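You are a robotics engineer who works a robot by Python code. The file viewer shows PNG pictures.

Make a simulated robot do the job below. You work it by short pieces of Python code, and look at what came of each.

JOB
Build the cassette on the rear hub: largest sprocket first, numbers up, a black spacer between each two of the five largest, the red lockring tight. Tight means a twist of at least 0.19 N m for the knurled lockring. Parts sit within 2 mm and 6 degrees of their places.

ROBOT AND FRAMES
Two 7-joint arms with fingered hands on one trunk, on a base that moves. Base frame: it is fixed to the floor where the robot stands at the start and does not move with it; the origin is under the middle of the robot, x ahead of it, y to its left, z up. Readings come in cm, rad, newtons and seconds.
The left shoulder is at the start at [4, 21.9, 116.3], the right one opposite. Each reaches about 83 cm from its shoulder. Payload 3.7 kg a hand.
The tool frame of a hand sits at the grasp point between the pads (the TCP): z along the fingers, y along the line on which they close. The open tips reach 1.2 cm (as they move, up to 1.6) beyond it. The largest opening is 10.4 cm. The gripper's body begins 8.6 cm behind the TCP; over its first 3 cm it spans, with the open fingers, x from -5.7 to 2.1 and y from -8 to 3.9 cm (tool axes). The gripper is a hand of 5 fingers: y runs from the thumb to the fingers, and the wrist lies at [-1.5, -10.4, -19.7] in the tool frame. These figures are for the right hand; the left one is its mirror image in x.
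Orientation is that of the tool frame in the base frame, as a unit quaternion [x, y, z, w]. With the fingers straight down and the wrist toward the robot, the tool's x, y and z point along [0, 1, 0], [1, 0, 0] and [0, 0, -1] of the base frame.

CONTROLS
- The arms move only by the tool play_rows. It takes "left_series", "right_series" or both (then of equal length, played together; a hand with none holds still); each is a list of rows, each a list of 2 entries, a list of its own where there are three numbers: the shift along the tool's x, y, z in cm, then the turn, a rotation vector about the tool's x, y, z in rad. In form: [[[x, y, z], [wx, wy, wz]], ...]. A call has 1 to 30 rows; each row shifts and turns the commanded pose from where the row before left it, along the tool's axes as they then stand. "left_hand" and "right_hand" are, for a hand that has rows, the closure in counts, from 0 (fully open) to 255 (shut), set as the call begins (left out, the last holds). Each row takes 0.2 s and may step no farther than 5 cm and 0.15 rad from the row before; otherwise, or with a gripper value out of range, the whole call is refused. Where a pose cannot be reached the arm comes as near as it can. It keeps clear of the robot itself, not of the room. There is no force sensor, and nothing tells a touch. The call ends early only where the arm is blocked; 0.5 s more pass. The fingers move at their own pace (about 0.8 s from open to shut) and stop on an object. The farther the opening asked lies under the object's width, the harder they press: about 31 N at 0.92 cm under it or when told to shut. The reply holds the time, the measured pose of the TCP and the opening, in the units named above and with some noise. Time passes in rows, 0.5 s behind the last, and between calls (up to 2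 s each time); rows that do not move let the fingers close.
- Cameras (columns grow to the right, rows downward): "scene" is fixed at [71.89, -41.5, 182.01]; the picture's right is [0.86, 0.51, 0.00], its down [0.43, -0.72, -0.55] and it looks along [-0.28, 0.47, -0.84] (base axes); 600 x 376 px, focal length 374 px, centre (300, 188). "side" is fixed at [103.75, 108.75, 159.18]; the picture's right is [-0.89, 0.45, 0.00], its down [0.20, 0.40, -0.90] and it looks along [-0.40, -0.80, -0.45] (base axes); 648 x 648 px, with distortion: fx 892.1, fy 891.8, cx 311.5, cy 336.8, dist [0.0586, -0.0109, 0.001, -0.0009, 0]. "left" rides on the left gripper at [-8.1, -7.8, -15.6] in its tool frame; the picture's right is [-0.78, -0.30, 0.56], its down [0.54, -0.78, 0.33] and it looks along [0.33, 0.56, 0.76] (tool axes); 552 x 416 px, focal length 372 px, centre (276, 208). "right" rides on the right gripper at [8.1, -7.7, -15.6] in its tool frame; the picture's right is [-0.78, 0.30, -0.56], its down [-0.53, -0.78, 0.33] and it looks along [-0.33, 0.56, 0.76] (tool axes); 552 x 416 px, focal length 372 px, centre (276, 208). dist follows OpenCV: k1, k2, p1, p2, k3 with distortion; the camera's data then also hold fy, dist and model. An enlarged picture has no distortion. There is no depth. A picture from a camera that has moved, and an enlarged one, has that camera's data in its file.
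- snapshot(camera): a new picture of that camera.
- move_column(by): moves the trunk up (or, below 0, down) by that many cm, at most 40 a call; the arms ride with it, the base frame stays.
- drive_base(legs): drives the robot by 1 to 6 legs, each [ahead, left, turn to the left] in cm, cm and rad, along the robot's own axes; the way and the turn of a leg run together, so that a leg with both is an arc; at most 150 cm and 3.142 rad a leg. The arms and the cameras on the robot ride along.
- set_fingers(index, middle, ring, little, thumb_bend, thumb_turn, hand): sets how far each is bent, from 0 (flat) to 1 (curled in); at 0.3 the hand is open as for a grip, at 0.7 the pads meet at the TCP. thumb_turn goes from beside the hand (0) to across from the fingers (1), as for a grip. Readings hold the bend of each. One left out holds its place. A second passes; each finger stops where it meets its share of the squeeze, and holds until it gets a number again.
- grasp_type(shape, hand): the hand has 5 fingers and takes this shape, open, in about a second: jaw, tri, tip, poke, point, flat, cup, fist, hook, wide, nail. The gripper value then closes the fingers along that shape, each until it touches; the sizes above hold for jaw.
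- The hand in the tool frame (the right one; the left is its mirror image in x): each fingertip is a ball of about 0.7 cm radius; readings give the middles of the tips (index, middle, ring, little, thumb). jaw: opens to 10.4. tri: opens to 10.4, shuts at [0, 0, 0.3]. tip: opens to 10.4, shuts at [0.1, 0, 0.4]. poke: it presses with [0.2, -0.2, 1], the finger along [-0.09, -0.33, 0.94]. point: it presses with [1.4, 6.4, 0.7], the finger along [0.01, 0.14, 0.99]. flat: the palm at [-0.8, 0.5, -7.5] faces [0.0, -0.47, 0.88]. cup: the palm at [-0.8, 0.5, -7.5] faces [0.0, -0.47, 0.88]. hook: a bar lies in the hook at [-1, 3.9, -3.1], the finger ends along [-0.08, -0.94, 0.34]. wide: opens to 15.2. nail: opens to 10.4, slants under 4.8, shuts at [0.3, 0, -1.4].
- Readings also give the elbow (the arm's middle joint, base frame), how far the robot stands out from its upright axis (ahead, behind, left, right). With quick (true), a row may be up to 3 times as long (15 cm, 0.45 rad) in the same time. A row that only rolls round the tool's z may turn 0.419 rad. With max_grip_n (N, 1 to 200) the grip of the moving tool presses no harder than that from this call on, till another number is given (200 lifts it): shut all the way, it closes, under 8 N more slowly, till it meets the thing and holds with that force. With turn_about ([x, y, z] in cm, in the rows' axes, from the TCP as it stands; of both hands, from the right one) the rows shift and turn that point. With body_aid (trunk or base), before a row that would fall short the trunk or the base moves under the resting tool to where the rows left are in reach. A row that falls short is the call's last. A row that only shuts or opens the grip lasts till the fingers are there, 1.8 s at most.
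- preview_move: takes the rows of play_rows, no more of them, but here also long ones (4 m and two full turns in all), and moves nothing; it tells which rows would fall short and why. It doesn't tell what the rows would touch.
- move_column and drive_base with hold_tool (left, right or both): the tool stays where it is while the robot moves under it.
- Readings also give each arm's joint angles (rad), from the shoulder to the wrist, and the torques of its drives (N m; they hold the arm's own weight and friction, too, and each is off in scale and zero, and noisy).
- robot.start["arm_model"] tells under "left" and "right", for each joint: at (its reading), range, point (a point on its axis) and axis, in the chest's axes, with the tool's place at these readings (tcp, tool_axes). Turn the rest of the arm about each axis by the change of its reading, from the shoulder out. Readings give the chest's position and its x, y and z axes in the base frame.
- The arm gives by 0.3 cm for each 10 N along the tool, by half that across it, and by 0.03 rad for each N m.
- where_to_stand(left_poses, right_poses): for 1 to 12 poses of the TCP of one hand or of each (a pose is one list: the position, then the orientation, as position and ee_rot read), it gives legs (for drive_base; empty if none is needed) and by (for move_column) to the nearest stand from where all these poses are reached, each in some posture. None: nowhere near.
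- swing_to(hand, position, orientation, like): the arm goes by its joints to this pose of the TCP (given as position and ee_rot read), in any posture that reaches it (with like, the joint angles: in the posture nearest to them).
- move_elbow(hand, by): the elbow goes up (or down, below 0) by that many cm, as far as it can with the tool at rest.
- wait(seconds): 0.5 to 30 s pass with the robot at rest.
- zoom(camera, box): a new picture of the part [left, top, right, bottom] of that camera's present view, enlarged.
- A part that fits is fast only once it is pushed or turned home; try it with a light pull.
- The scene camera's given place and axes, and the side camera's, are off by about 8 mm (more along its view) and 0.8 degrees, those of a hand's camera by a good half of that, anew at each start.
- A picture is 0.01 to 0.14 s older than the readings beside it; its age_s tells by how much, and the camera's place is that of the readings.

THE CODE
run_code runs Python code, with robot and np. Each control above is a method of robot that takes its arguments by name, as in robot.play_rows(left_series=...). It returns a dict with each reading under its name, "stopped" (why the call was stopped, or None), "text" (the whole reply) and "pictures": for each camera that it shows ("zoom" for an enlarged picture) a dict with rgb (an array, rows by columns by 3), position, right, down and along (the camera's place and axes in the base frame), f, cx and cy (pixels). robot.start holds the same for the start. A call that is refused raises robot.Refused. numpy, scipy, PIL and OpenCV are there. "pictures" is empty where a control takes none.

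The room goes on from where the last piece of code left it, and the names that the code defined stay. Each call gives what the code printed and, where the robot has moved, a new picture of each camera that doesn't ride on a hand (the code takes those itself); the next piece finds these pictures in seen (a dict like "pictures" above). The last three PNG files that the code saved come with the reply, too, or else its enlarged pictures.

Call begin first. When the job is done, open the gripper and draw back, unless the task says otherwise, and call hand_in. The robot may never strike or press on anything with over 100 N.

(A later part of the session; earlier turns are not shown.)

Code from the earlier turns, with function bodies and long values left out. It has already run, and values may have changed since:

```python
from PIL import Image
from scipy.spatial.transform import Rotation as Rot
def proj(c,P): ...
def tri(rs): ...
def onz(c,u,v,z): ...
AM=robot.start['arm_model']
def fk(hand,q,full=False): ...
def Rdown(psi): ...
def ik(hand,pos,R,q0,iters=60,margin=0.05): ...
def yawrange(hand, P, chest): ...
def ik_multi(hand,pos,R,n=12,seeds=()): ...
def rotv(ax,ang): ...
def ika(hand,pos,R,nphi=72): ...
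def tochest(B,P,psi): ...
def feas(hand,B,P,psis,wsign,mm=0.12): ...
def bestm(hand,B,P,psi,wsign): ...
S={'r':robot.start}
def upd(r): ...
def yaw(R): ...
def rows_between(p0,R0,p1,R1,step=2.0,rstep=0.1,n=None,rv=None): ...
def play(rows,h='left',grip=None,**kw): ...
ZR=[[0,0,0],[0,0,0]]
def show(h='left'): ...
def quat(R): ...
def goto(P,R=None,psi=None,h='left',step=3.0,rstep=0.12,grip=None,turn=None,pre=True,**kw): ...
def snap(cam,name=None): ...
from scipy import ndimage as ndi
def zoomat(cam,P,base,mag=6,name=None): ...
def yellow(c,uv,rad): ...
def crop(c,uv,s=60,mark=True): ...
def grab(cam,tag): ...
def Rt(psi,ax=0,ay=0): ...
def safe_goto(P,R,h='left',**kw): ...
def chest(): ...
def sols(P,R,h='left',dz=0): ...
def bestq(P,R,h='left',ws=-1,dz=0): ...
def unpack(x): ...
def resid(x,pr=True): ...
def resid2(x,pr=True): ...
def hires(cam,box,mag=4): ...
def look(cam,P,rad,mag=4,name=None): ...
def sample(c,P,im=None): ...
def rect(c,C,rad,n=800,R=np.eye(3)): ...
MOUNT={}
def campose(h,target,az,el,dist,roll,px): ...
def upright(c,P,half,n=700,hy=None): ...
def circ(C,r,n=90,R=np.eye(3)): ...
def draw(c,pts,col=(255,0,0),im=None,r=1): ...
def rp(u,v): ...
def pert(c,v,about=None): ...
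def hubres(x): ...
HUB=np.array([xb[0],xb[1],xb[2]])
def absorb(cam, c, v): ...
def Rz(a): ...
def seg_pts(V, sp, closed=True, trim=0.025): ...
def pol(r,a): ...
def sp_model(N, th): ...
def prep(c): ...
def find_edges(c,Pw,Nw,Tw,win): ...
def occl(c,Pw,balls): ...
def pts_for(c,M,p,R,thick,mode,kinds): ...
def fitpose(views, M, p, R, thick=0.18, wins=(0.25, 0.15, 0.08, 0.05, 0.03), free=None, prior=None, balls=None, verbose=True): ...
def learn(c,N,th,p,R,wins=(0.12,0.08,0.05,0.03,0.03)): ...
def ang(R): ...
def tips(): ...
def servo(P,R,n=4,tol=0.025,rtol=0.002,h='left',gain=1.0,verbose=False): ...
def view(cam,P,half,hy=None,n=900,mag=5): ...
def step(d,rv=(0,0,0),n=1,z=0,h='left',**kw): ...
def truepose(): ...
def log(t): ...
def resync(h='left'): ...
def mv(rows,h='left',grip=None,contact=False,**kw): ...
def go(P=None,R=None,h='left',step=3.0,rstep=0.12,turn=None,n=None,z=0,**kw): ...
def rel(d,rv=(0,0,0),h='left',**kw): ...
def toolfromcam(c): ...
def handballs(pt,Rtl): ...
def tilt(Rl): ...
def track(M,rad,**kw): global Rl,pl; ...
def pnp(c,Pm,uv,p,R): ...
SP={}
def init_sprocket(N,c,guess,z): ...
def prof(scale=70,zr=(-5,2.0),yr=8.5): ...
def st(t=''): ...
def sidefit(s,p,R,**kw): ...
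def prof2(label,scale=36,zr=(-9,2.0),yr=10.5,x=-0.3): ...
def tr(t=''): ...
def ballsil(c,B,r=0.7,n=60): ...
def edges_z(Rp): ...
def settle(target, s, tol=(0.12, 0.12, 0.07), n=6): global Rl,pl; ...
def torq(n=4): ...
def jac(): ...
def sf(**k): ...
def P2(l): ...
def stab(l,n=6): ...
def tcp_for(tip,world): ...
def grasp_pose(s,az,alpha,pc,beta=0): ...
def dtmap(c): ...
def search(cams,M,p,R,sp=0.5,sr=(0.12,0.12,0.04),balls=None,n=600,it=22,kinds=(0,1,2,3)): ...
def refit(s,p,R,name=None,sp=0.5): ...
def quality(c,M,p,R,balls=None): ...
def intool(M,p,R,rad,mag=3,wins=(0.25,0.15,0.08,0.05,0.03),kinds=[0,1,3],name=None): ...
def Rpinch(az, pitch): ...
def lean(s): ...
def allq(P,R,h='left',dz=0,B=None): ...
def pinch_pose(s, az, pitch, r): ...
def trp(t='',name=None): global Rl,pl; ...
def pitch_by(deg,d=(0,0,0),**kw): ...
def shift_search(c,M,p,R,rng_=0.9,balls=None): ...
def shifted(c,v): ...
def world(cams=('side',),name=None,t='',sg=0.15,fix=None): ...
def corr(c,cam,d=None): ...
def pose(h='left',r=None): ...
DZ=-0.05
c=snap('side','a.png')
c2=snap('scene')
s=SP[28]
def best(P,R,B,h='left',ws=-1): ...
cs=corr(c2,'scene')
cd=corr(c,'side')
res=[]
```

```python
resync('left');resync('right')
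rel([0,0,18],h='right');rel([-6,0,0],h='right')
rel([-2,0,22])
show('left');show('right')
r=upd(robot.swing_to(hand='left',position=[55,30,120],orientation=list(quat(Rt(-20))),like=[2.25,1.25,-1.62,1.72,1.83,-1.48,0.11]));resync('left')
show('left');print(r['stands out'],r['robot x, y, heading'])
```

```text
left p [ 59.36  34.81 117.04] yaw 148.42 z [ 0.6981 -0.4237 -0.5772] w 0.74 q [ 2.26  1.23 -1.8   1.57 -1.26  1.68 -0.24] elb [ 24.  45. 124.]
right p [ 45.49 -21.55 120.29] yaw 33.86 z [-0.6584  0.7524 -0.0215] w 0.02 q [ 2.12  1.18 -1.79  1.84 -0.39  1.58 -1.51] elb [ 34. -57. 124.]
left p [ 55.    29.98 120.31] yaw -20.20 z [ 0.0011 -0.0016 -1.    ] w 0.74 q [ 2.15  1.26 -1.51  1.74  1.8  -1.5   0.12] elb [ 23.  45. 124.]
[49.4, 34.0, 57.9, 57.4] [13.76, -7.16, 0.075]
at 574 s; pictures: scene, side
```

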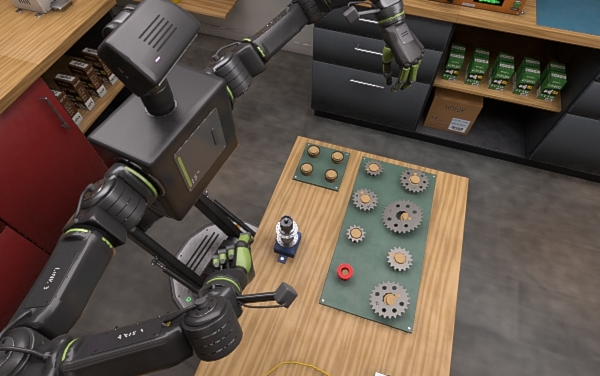

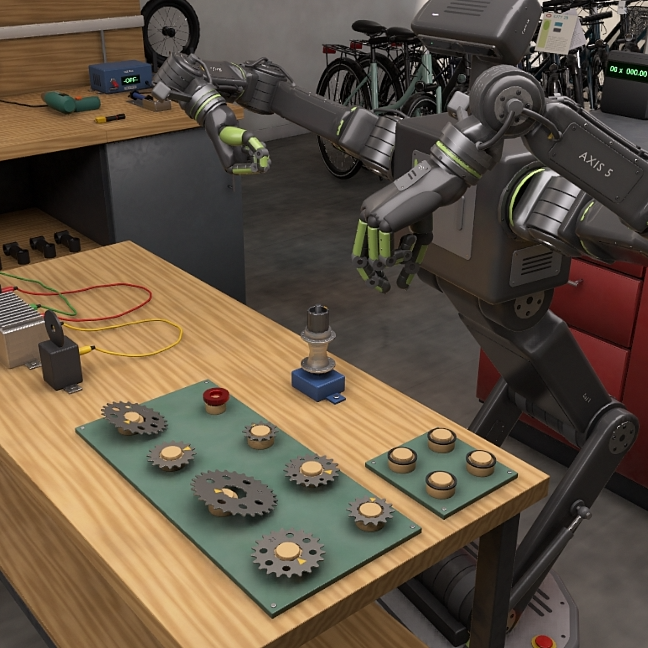

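```python
def base(): return np.array(S['r']['robot x, y, heading'],float)
def drive_to(x,y,hd,order='tr',**kw):
    b=base();legs=[]
    def tl(h):
        d=Rz(-np.degrees(h))[:2,:2]@(np.array([x,y])-b[:2]);return [[float(d[0]),float(d[1]),0.]] if np.linalg.norm(d)>0.4 else []
    rl=[[0.,0.,float(hd-b[2])]] if abs(hd-b[2])>0.01 else []
    legs=tl(b[2])+rl if order=='tr' else rl+tl(hd)
    r=upd(robot.drive_base(legs=legs,**kw));resync('left');resync('right');print('base',base(),'chest',r['chest position'])
    return r
drive_to(18,-7,-0.45)
show('left');show('right')
s=SP[28]
for pitch in(45,40):
    P,R,d=pinch_pose(s,175,pitch,4.6);print(P,allq(P,R))
```

```text
base [18.24  -7.46  -0.431] chest [18.15, -7.25, 116.86]
left p [ 72.28   5.42 120.35] yaw -49.29 z [-0.0024 -0.0051 -1.    ] w 0.74 q [ 2.15  1.26 -1.51  1.74  1.8  -1.5   0.12] elb [ 52.  34. 123.]
right p [ 38.8  -35.06 120.32] yaw 4.57 z [-0.2071  0.9781 -0.0217] w 0.02 q [ 2.15  1.18 -1.83  1.84 -0.38  1.58 -1.52] elb [ 11. -60. 124.]
[75.060613   16.87043698 89.5516969 ] [(0.52, [1.65, 1.14, -1.89, 1.27, 1.7, -1.48, 0.48], [56.0, 30.0, 117.0]), (0.43, [1.78, 0.03, 2.1, 1.27, 1.04, 1.21, 2.4], [60.0, 0.0, 122.0])]
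[75.08304826 16.87003953 89.52729459] [(0.5, [1.7, 1.06, -2.03, 1.15, 1.82, -1.51, 0.4], [58.0, 28.0, 118.0]), (0.47, [1.73, 0.07, 2.09, 1.15, 0.98, 1.31, 2.48], [61.0, 1.0, 121.0])]
at 576 s; pictures: scene, side
```

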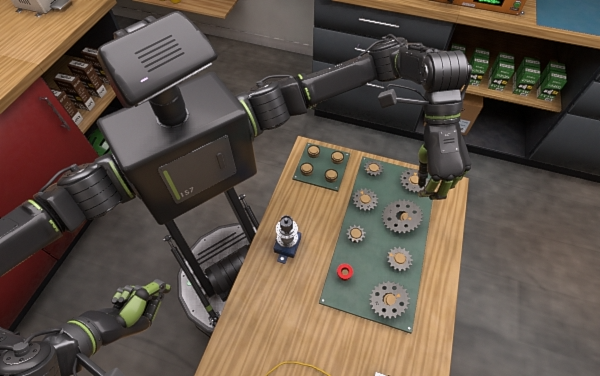

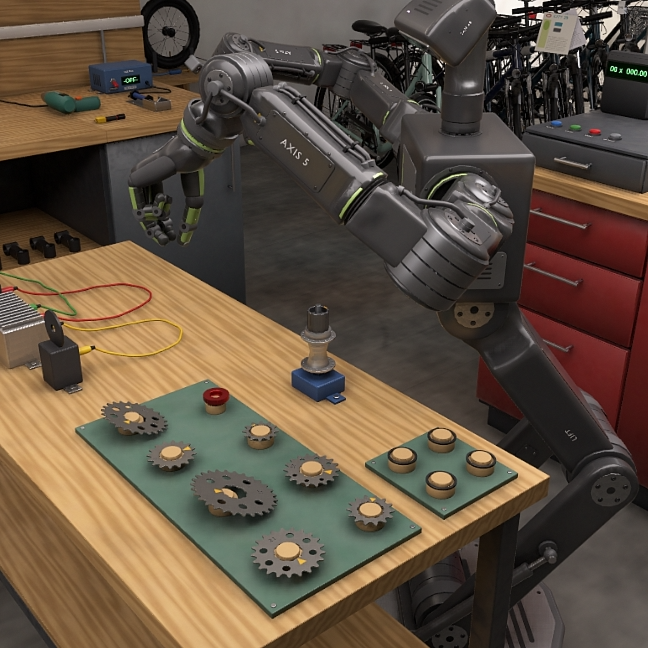

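```python
P,R,d=pinch_pose(s,175,45,4.6)
Pa=P-3.2*d
go([74,14,108],R,grip=214,step=3,rstep=0.08)
show('left')
go(Pa+[0,0,3.5],R,step=2)
show('left');st()
refit(s,s['p'],s['R'],sp=0.4)
Image.fromarray(view('side',(76,17,92),12,9,1200,5)['rgb']).save('a.png')
c=look('left',s['p'],7,2);Image.fromarray(draw(c,s['p']+s['M'][0]@s['R'].T)).save('b.png')
```

```text
left p [ 73.81  13.92 107.98] yaw -0.96 z [-0.7045  0.086  -0.7044] w 1.62 q [ 1.99  1.09 -1.79  1.29  1.75 -1.92  0.58] elb [ 56.  29. 123.]
left p [78.23 16.47 94.05] yaw -1.25 z [-0.6985  0.0888 -0.7101] w 1.62 q [ 1.69  1.05 -1.83  1.1   1.7  -1.6   0.4 ] elb [ 58.  28. 118.]
 w 1.62 p [78.23, 16.47, 93.75] tips [[-0.91, 1.54, 0.42], [0.89, 1.53, 0.39], [2.49, -0.73, -5.45], [-0.04, -1.6, 0.34]] bend [0.63, 0.64, 0.95, 0.96, 0.64, 1.0]
fit n [471, 711] med mm [0.06, 0.053] shifts [[-0.085, 0.017, -0.037], [0.0, -0.0, 0.0]]
[70.40200168 17.34664856 88.08435098] [-16.87  -1.53] -5.5738726295770435
at 582 s; pictures: scene, side, a.png, b.png
```

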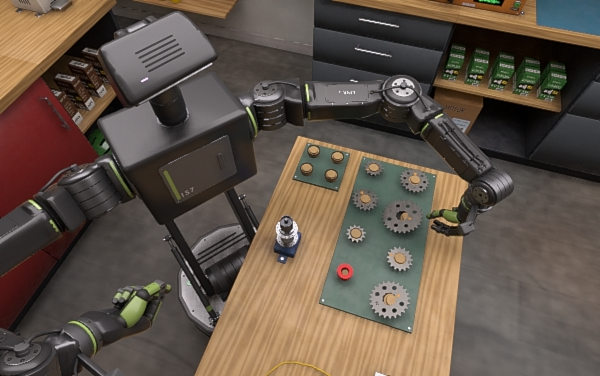

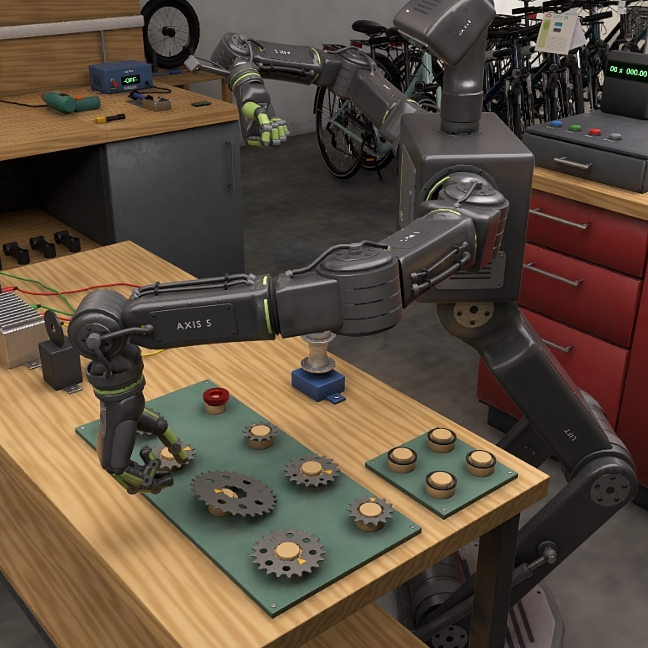

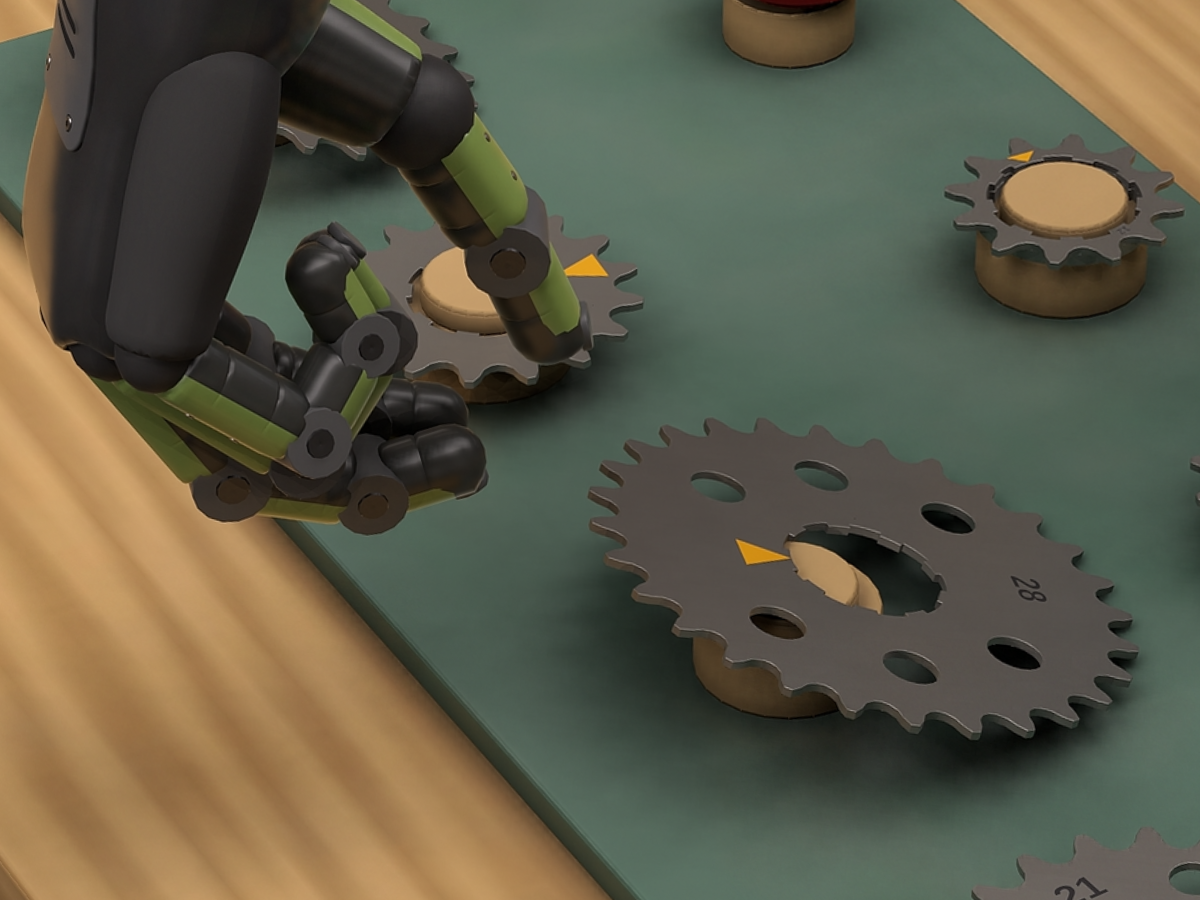

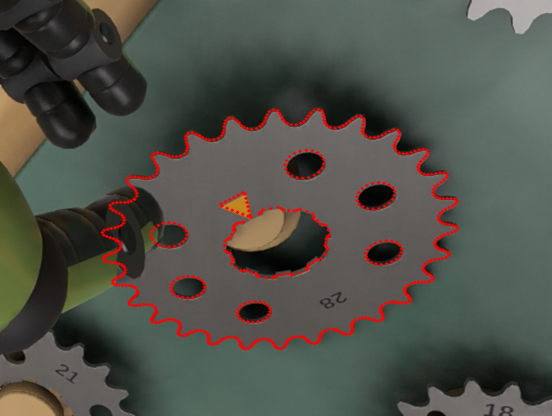

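```python
P,R,d=pinch_pose(s,175,45,4.25)
Pa=P-3.0*d
go(Pa+[0,0,1.0],R,step=1);go(Pa,R,step=0.5)
pt,Rtl=pose();pl=Rtl.T@(s['p']-pt);Rl=Rtl.T@s['R']
print('want',(R.T@(s['p']-P)).round(2),'now',pl.round(2))
trp('pre')
go(P-1.6*d,R,step=0.5);trp('mid')
Image.fromarray(view('side',(76,17,90),7,5,1200,6)['rgb']).save('a.png')
```

```text
want [-0.   -2.08  4.09] now [-0.02 -3.45  6.91]
pre w 1.62 | c [ 0.04 -3.64  6.95] droop -28.4 roll 0.1 | tips r,h [(8.22, -1.48), (8.23, -1.45), (6.74, 1.32)] | world [70.34 17.43 88.03] ang -5.6 [-16.85  -1.52] q0.88
  searched: q 0.07 -> 0.89
mid w 1.62 | c [ 0.03 -3.14  5.56] droop -28.4 roll 0.1 | tips r,h [(6.76, -1.7), (6.78, -1.68), (5.28, 1.1)] | world [70.46 17.45 88.22] ang -5.7 [-16.9   -1.57] q0.89
at 585 s; pictures: scene, side, a.png
```

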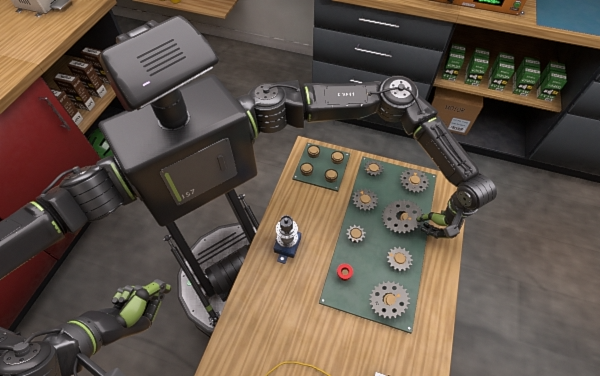

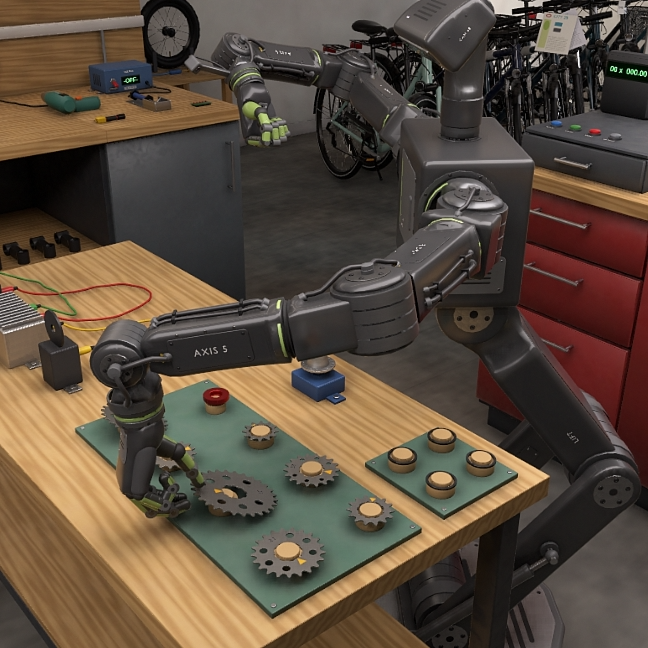

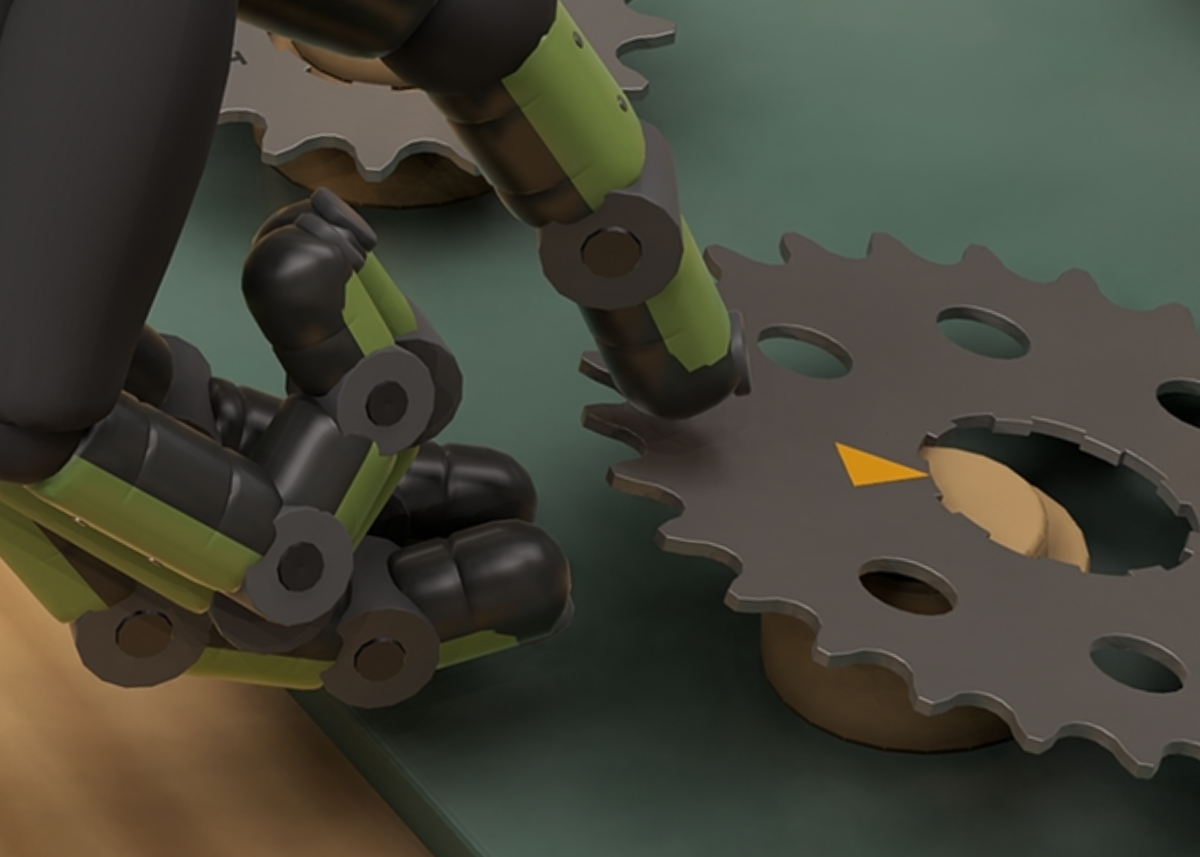

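```python
def trs(t=''):
    # resting part: predict from the world pose
    global pl,Rl
    pt,Rtl=pose();pl=Rtl.T@(s['p']-pt);Rl=Rtl.T@s['R'];return trp(t)
n=s['R'][:,2]
rel(1.55*d+0.2*n,step=0.4,grip=218);trs('in')
Image.fromarray(view('side',(76,17,90),7,5,1200,6)['rgb']).save('a.png')
```

```text
in w 1.56 | c [-0.07 -2.27  4.24] droop -28.4 roll 0.1 | tips r,h [(5.22, -1.54), (5.24, -1.53), (3.7, 1.24)] | world [70.14 17.36 88.03] ang -5.6 [-16.85  -1.49] q0.90
at 586 s; pictures: scene, side, a.png
```

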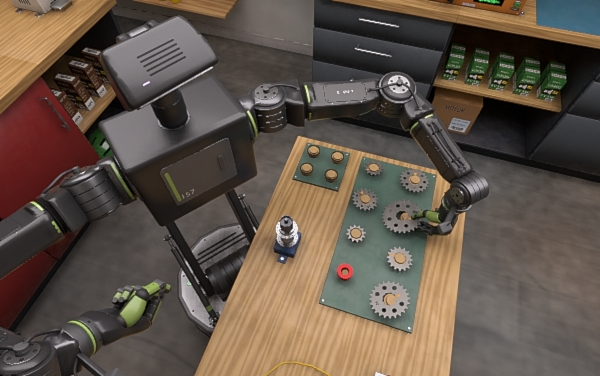

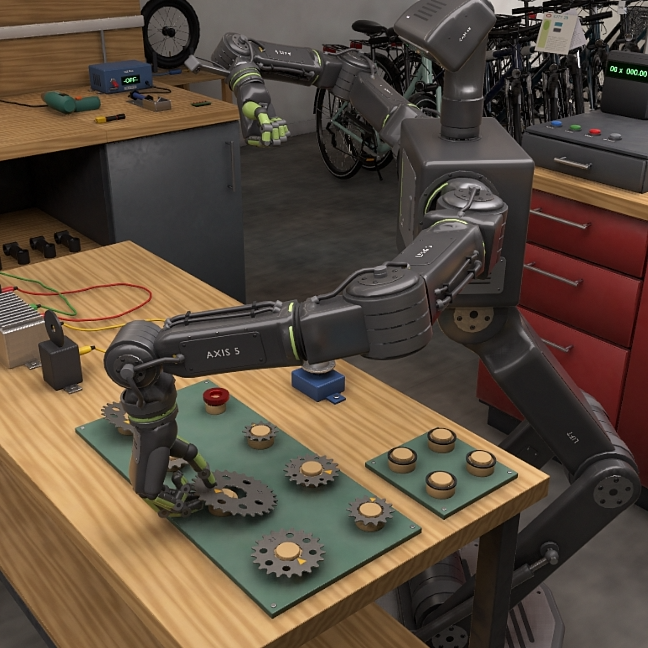

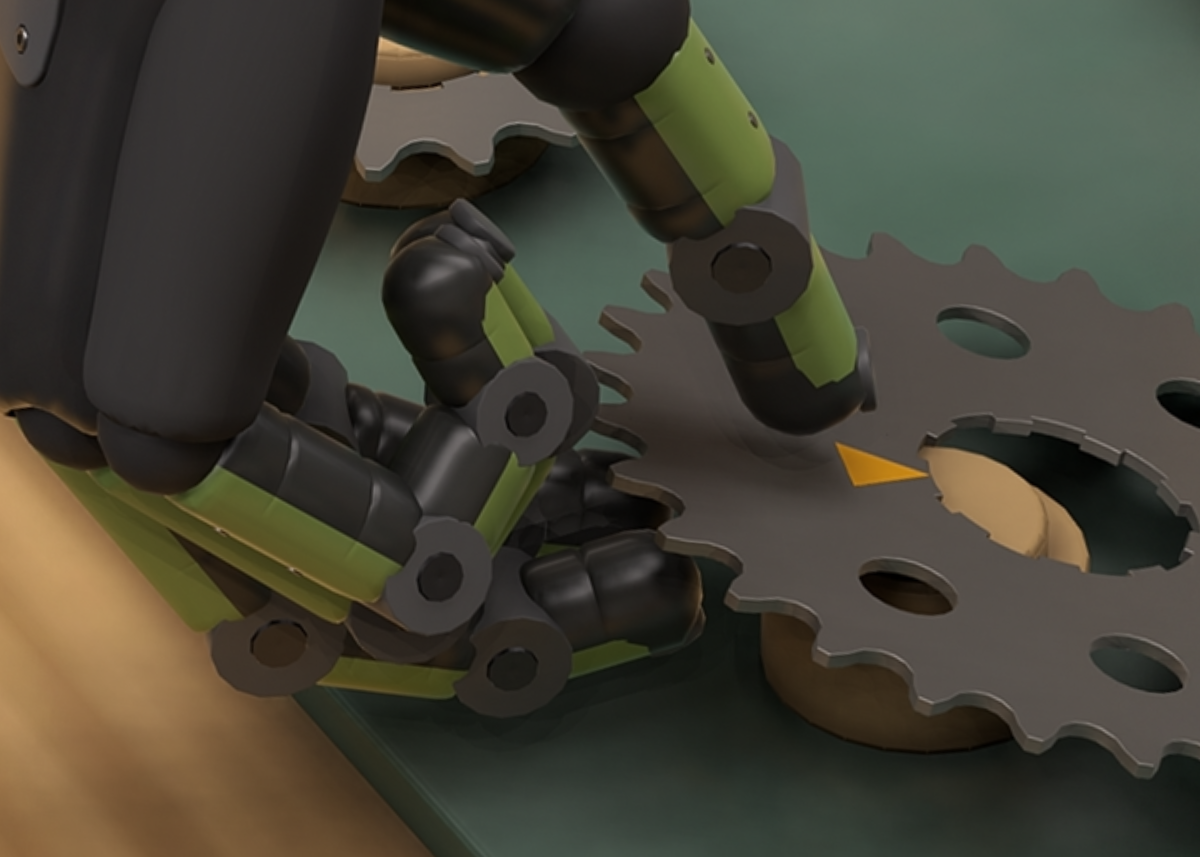

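```python
rel(0.25*d+0.08*n);trs('in')
mv([ZR]*2,grip=255,contact=True,max_grip_n=7);trp('7N')
mv([ZR]*2,grip=255,contact=True,max_grip_n=12);trp('12N');st()
Image.fromarray(view('side',(74,17,90),9,6,1200,6)['rgb']).save('a.png')
```

```text
in w 1.56 | c [ 0.02 -2.12  4.03] droop -28.4 roll 0.1 | tips r,h [(4.98, -1.5), (4.97, -1.5), (3.45, 1.28)] | world [70.27 17.53 88.06] ang -5.6 [-16.83  -1.43] q0.87
7N w 0.0 | c [ 0.09 -2.23  4.08] droop -27.2 roll 5.7 | tips r,h [(4.52, -0.84), (4.69, -0.8), (3.93, 0.43)] | world [70.14 17.52 88.15] ang -6.4 [-17.41   4.15] q0.88
12N w 0.0 | c [ 0.1  -2.18  4.06] droop -27.3 roll 4.9 | tips r,h [(4.55, -0.78), (4.68, -0.82), (3.93, 0.37)] | world [70.18 17.54 88.14] ang -6.5 [-17.39   3.28] q0.88
 w 0.0 p [74.48, 17.03, 89.28] tips [[-0.94, 0.48, 0.38], [0.76, 0.73, 0.3], [2.5, -0.58, -6.56], [-0.03, -0.71, 0.34]] bend [0.7, 0.7, 1.0, 1.0, 0.7, 1.0]
at 589 s; pictures: scene, side, a.png
```

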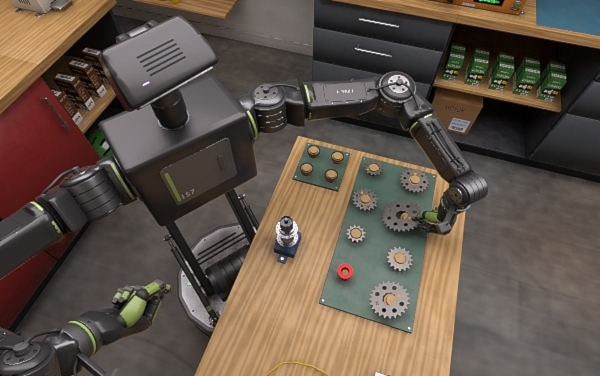

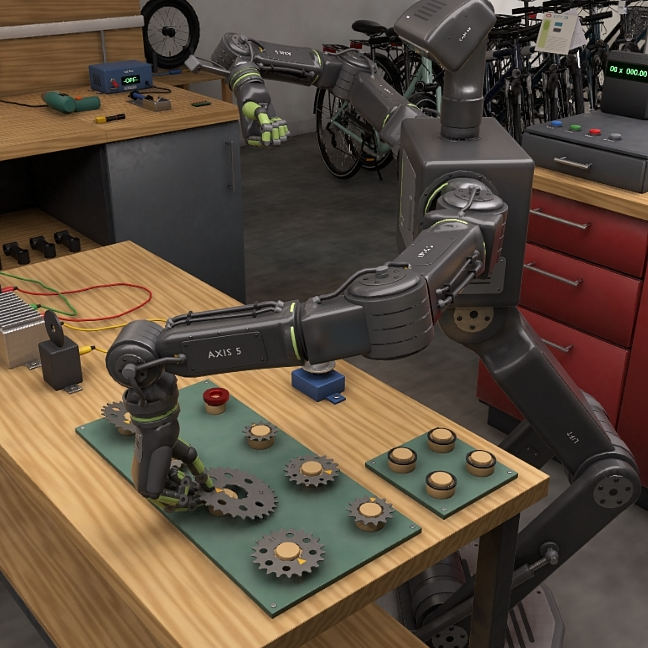

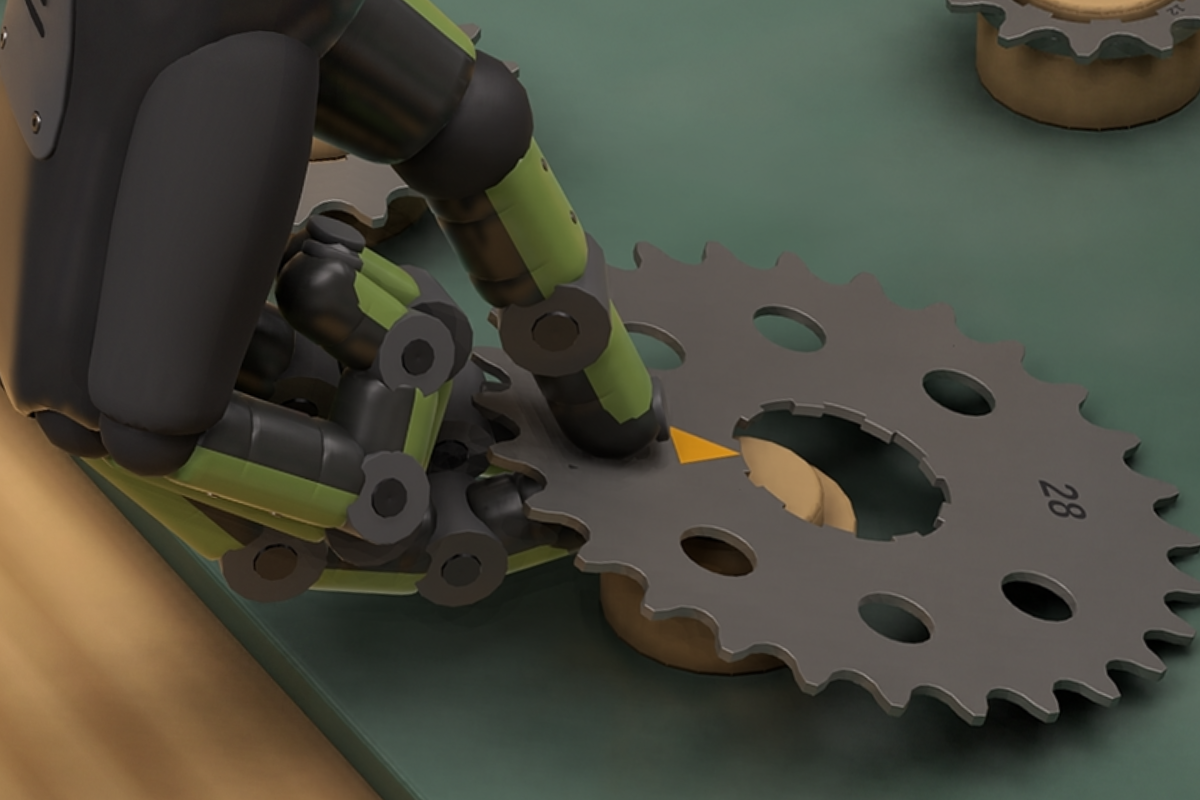

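```python
def pstep(deg,dd,t='',hold=True):
    # pitch while the part still rests: predict its in-tool pose from its last world pose
    global pl,Rl
    pt,Rtl=pose();Rw=Rtl@Rl;piv=np.array([0,0,0.38]);cw=Rtl@(pl-piv)
    pitch_by(deg,dd,contact=True)
    if hold:
        pt,Rtl=pose();Rl=Rtl.T@Rw;pl=piv+Rtl.T@cw
    return trp(t)
pstep(8,[-0.1,0,0.4],'a');pstep(8,[-0.1,0,0.4],'b');pstep(7,[-0.1,0,0.4],'c');st();show()
Image.fromarray(view('side',(74,17,90),9,6,1200,6)['rgb']).save('a.png')
```

```text
a w 0.0 | c [ 0.16 -1.48  4.32] droop -17.3 roll 7.3 | tips r,h [(4.38, -0.79), (4.5, -0.85), (3.99, 0.4)] | world [70.29 17.5  88.46] ang -7.6 [-19.09   5.86] q0.83
  searched: q 0.23 -> 0.79
b w 0.0 | c [ 0.16 -0.6   4.54] droop -5.3 roll 4.3 | tips r,h [(4.28, -0.76), (4.35, -0.76), (4.13, 0.47)] | world [70.08 17.41 88.7 ] ang -7.7 [-22.81   3.39] q0.79
c w 0.0 | c [0.11 0.08 4.56] droop 4.4 roll 4.6 | tips r,h [(4.17, -0.71), (4.23, -0.78), (4.22, 0.45)] | world [69.94 17.62 89.04] ang -7.4 [-25.37   4.  ] q0.76
 w 0.0 p [74.24, 17.03, 90.56] tips [[-0.91, 0.4, 0.41], [0.86, 0.6, 0.3], [2.48, -0.54, -6.66], [-0.03, -0.71, 0.34]] bend [0.7, 0.71, 1.0, 1.0, 0.7, 1.0]
left p [74.24 17.03 90.86] yaw 2.61 z [-0.9214  0.087  -0.3788] w 0.0 q [ 1.55  0.86 -1.91  0.74  1.89 -1.86  0.21] elb [ 60.  23. 114.]
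at 592 s; pictures: scene, side, a.png
```

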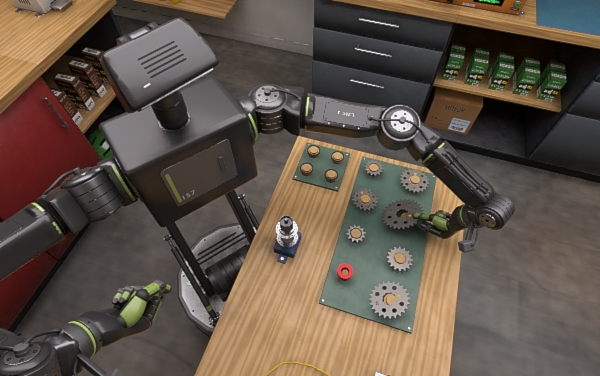

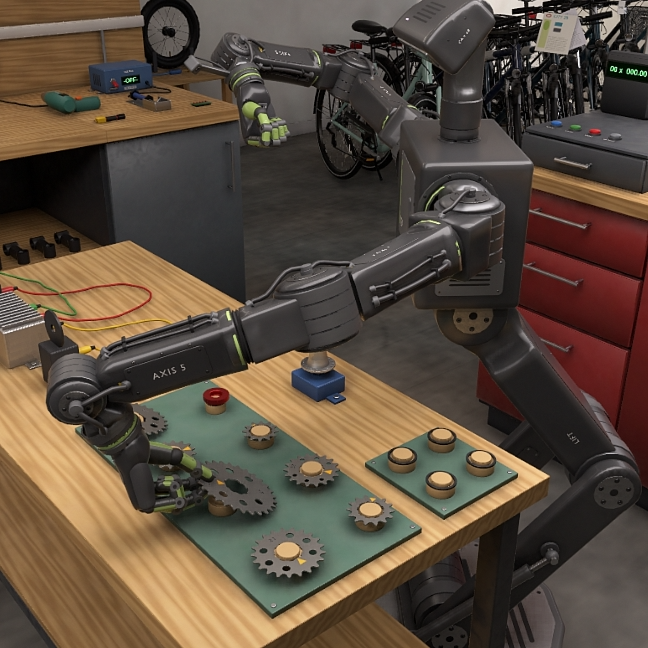

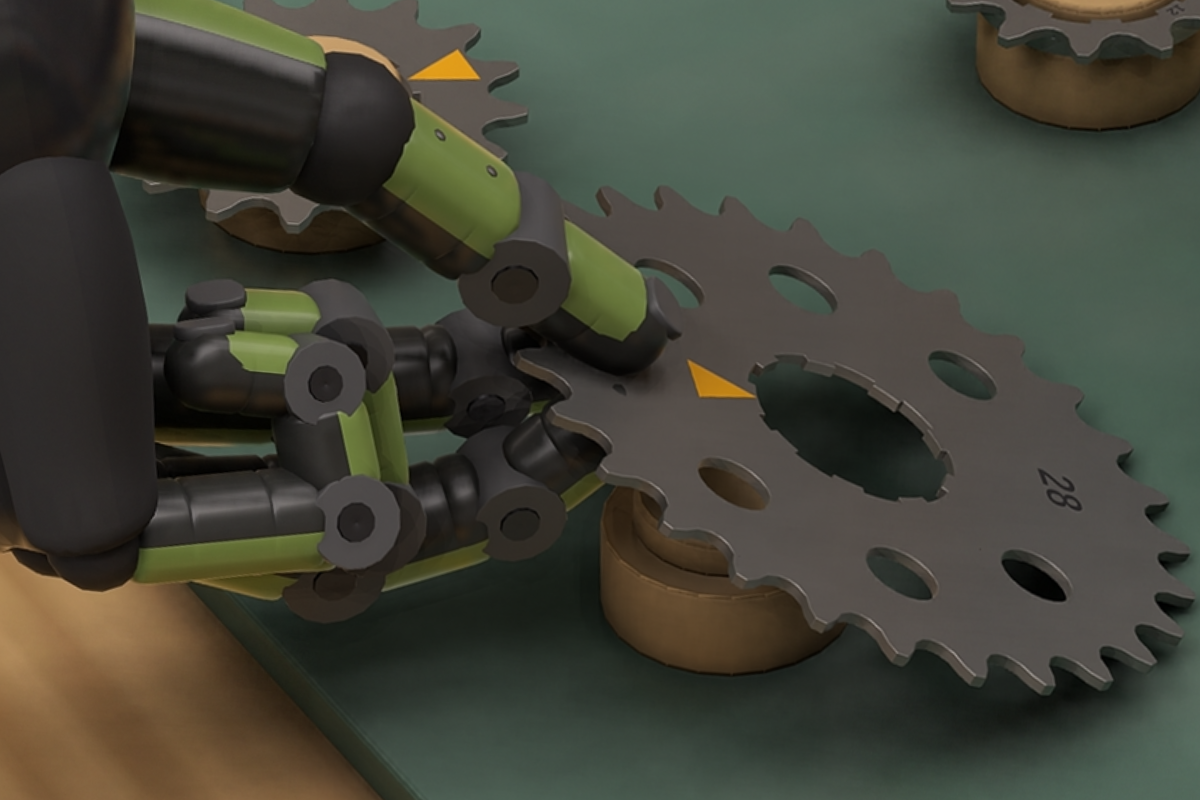

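```python
rel([-0.3,0,1.0],step=0.5);trp('1');rel([-0.5,0,1.5],step=0.5);trp('2');st();show()
upd(robot.wait(seconds=2));trp('wait')
Image.fromarray(view('side',(72,17,92),9,6,1200,6)['rgb']).save('a.png')
```

```text
searched: q 0.20 -> 0.72
1 w 0.0 | c [0.12 0.48 4.52] droop 9.9 roll 4.5 | tips r,h [(4.12, -0.89), (4.14, -0.85), (4.28, 0.45)] | world [69.98 17.45 89.58] ang -8.0 [-30.25   4.45] q0.72
2 w 0.0 | c [0.12 0.48 4.51] droop 10.0 roll 4.5 | tips r,h [(4.11, -0.89), (4.13, -0.86), (4.27, 0.44)] | world [69.59 17.37 91.02] ang -8.0 [-30.38   4.44] q0.73
 w 0.0 p [73.54, 17.02, 92.99] tips [[-0.88, 0.59, 0.38], [0.83, 0.68, 0.31], [2.48, -0.54, -6.66], [-0.03, -0.71, 0.34]] bend [0.7, 0.71, 1.0, 1.0, 0.7, 1.0]
left p [73.54 17.02 93.29] yaw 2.53 z [-0.9205  0.0889 -0.3806] w 0.0 q [ 1.6   0.91 -1.89  0.83  1.88 -1.89  0.27] elb [ 60.  24. 116.]
wait w 0.0 | c [0.05 0.49 4.51] droop 10.1 roll 5.2 | tips r,h [(4.15, -0.69), (4.11, -0.77), (4.27, 0.45)] | world [69.58 17.35 91.04] ang -7.1 [-30.27   5.13] q0.73
at 596 s; pictures: scene, side, a.png
```

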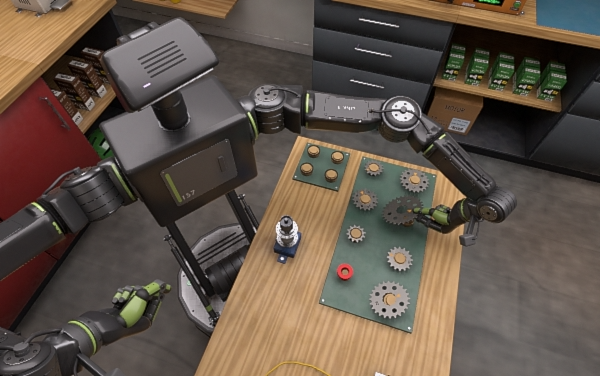

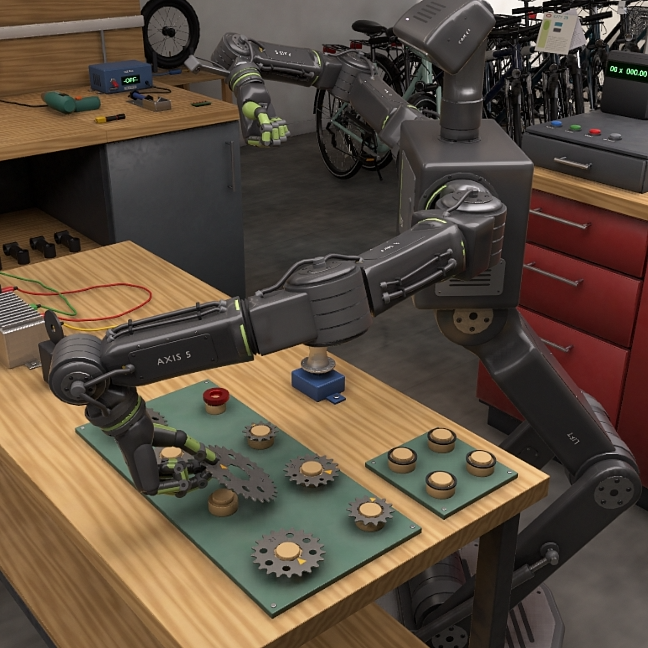

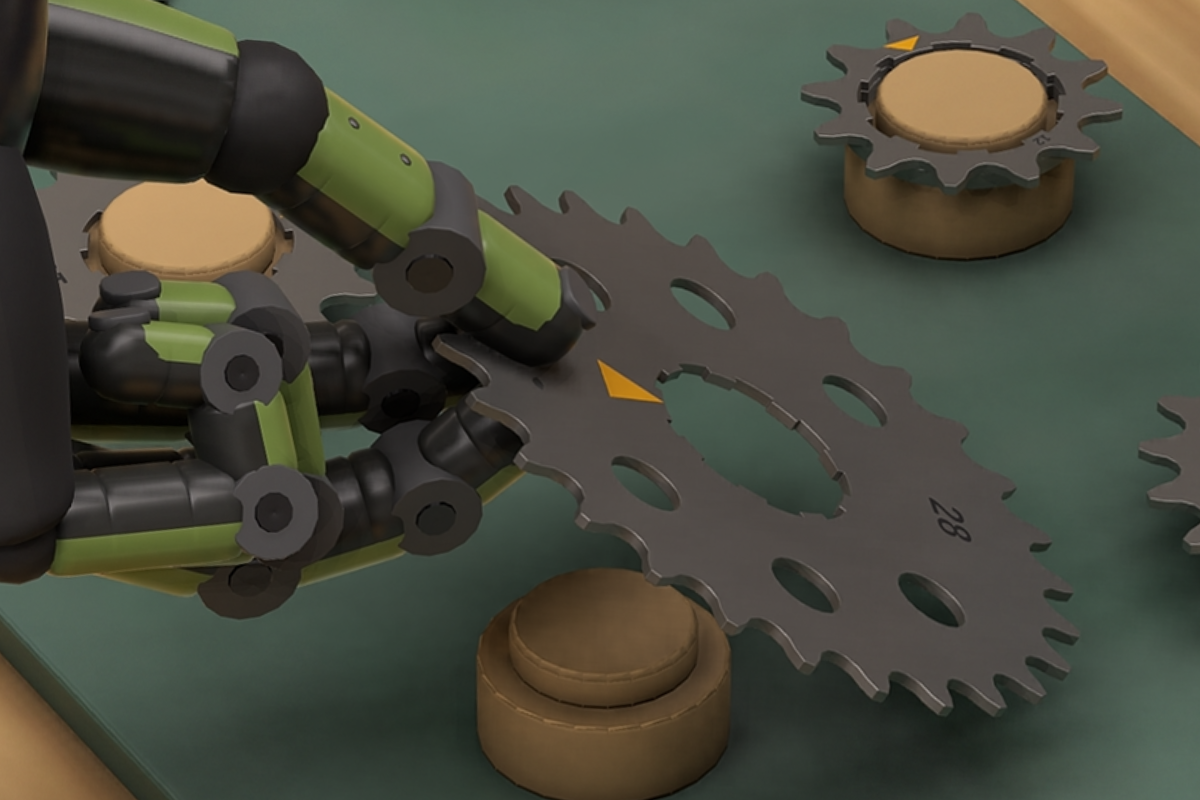

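```python
mv([ZR]*2,grip=255,contact=True,max_grip_n=200);trp('200');st()
for i in range(3):
    upd(robot.wait(seconds=1.5));trp('wait');st()
```

```text
searched: q 0.23 -> 0.17
Traceback (most recent call last):
  File "code97", line 1, in <module>
    mv([ZR]*2,grip=255,contact=True,max_grip_n=200);trp('200');st()
                                                    ~~~^^^^^^^
  File "code73", line 4, in trp
    r=S['r'];pt,Rtl=pose();pl,Rl,p_,R_,c=intool(s['M'],pt+Rtl@pl,Rtl@Rl,s['Rp']+1,name=name)
                                         ~~~~~~^^^^^^^^^^^^^^^^^^^^^^^^^^^^^^^^^^^^^^^^^^^^^
  File "code69", line 18, in intool
    if q<0.42: raise RuntimeError('bad fit q=%.2f'%q)
               ^^^^^^^^^^^^^^^^^^^^^^^^^^^^^^^^^^^^^^
RuntimeError: bad fit q=0.23
at 597 s; pictures: scene, side, bad.png
```

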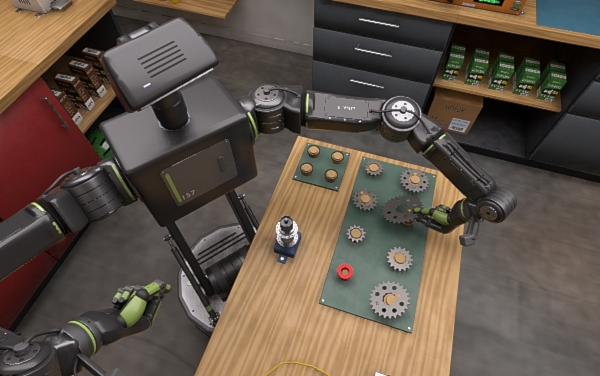

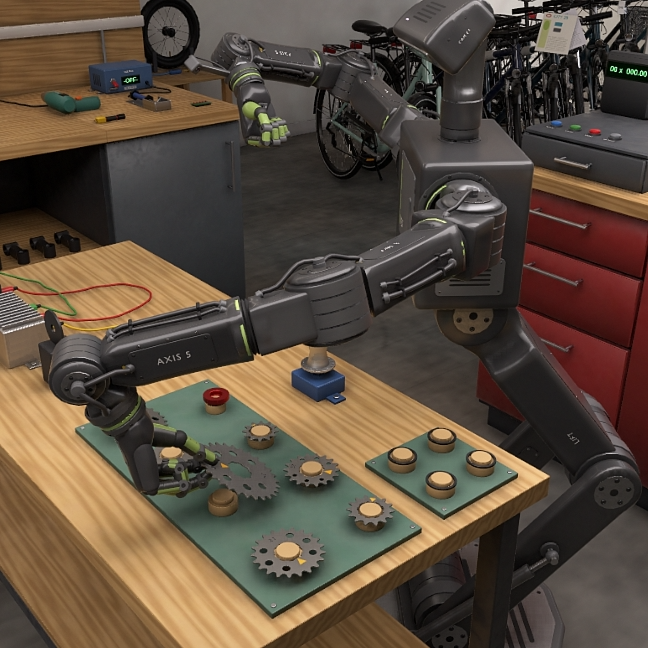

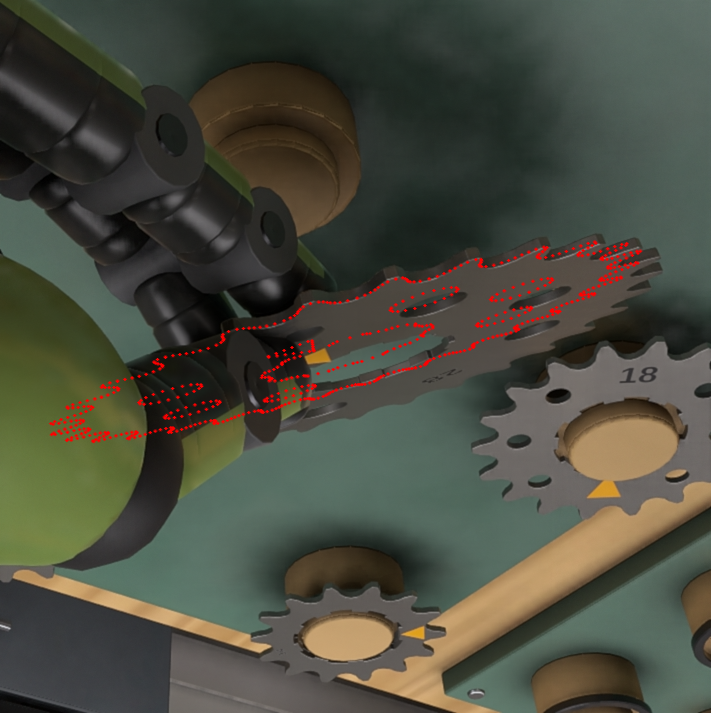

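```python
PIV=np.array([0,0,0.38])
def trq(t='',name=None,rng=(12,6,5)):
    # pinch report, with a search about the pinch point if the fit is lost
    global pl,Rl
    M=s['M'];pt,Rtl=pose();c=look('left',pt+Rtl@pl,s['Rp']+1.4,3);pt,Rtl=toolfromcam(c);B=handballs(pt,Rtl)
    p,R=pt+Rtl@pl,Rtl@Rl
    p2,R2,_=fitpose([(c,'top',[0,1,3],0)],M,p,R,wins=(0.15,0.08,0.05,0.03),balls=B,verbose=False);q=quality(c,M,p2,R2,B)
    if q<0.55:
        dt=dtmap(c);Pm=M[0][M[2]!=2];ok=occl(c,p+Pm@R.T,B);Pm=Pm[ok];sc=c['f']/((p-c['position'])@c['along']);cand=[]
        for a in np.arange(-rng[0],rng[0]+.1,1.0):
          for b in np.arange(-rng[1],rng[1]+.1,1.5):
            for g in np.arange(-rng[2],rng[2]+.1,1.25):
                D=Rot.from_rotvec(np.radians([a,g,b])).as_matrix();pp=pt+Rtl@(PIV+D@(pl-PIV));RR=Rtl@D@Rl
                U=proj(c,pp+Pm@RR.T);d_=ndi.map_coordinates(dt,[U[:,1]-.5,U[:,0]-.5],order=0,mode='constant',cval=1e3)/sc
                cand.append((np.minimum(d_,0.15).mean(),pp,RR))
        cand.sort(key=lambda x:x[0])
        for _,pp,RR in cand[:40:5]:
            p3,R3,_=fitpose([(c,'top',[0,1,3],0)],M,pp,RR,wins=(0.15,0.08,0.05,0.03),balls=B,verbose=False);q3=quality(c,M,p3,R3,B)
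            if q3>q: p2,R2,q=p3,R3,q3
            if q>0.65: break
    if name or q<0.45: Image.fromarray(draw(c,p2+M[0]@R2.T)).save(name or 'bad.png')
    if q<0.45: raise RuntimeError('bad fit %.2f'%q)
    pl,Rl=Rtl.T@(p2-pt),Rtl.T@R2;n=Rl[:,2];tp=tips()-[0,0,DZ];loc=(tp-pl)@Rl
    print(t,'c',pl.round(2),'droop %.1f roll %.1f yaw %.1f'%(np.degrees(np.arctan2(n[2],-n[1])),np.degrees(np.arcsin(n[0])),np.degrees(np.arctan2(Rl[0,0],-Rl[2,0]))),'| tips',[(round(float(np.hypot(*loc[i,:2])),2),round(float(loc[i,2]),2)) for i in(0,1,4)],'| world',p2.round(2),'ang %.1f'%ang(R2),tilt(R2),'q%.2f'%q)
    return p2,R2
trp=trq
trp('200');st()
for i in range(3):
    upd(robot.wait(seconds=1.5));trp('wait');st()
```

```text
200 c [0.04 0.13 4.52] droop 5.9 roll 7.2 yaw -0.0 | tips [(4.13, -0.72), (4.18, -0.73), (4.24, 0.22)] | world [69.42 17.33 91.37] ang -5.8 [-26.48   6.78] q0.76
 w 0.0 p [73.53, 17.06, 93.02] tips [[-0.86, 0.32, 0.38], [0.84, 0.54, 0.33], [2.48, -0.34, -6.49], [0.05, -0.53, 0.28]] bend [0.7, 0.71, 1.0, 1.0, 0.72, 1.0]
wait c [0.1  0.16 4.53] droop 5.7 roll 5.5 yaw -0.7 | tips [(4.15, -0.68), (4.17, -0.72), (4.25, 0.26)] | world [69.43 17.39 91.34] ang -6.6 [-26.52   5.1 ] q0.76
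 w 0.0 p [73.53, 17.06, 93.02] tips [[-0.89, 0.34, 0.4], [0.84, 0.54, 0.33], [2.54, -0.51, -6.55], [0.05, -0.53, 0.28]] bend [0.7, 0.71, 1.0, 1.0, 0.72, 1.0]
wait c [0.11 0.16 4.53] droop 5.7 roll 5.5 yaw -0.7 | tips [(4.15, -0.68), (4.17, -0.72), (4.25, 0.26)] | world [69.43 17.39 91.34] ang -6.6 [-26.53   5.1 ] q0.77
 w 0.0 p [73.53, 17.06, 93.02] tips [[-0.89, 0.34, 0.4], [0.84, 0.54, 0.33], [2.54, -0.51, -6.55], [0.05, -0.53, 0.28]] bend [0.7, 0.71, 1.0, 1.0, 0.72, 1.0]
wait c [0.1  0.16 4.52] droop 5.7 roll 5.5 yaw -0.7 | tips [(4.14, -0.68), (4.16, -0.72), (4.24, 0.26)] | world [69.44 17.39 91.34] ang -6.6 [-26.53   5.11] q0.77
 w 0.0 p [73.53, 17.06, 93.02] tips [[-0.89, 0.34, 0.4], [0.84, 0.54, 0.33], [2.54, -0.51, -6.55], [0.05, -0.53, 0.28]] bend [0.7, 0.71, 1.0, 1.0, 0.72, 1.0]
at 602 s; pictures: scene, side, 1820_zoom.png, 1821_zoom.png, 1822_zoom.png
```

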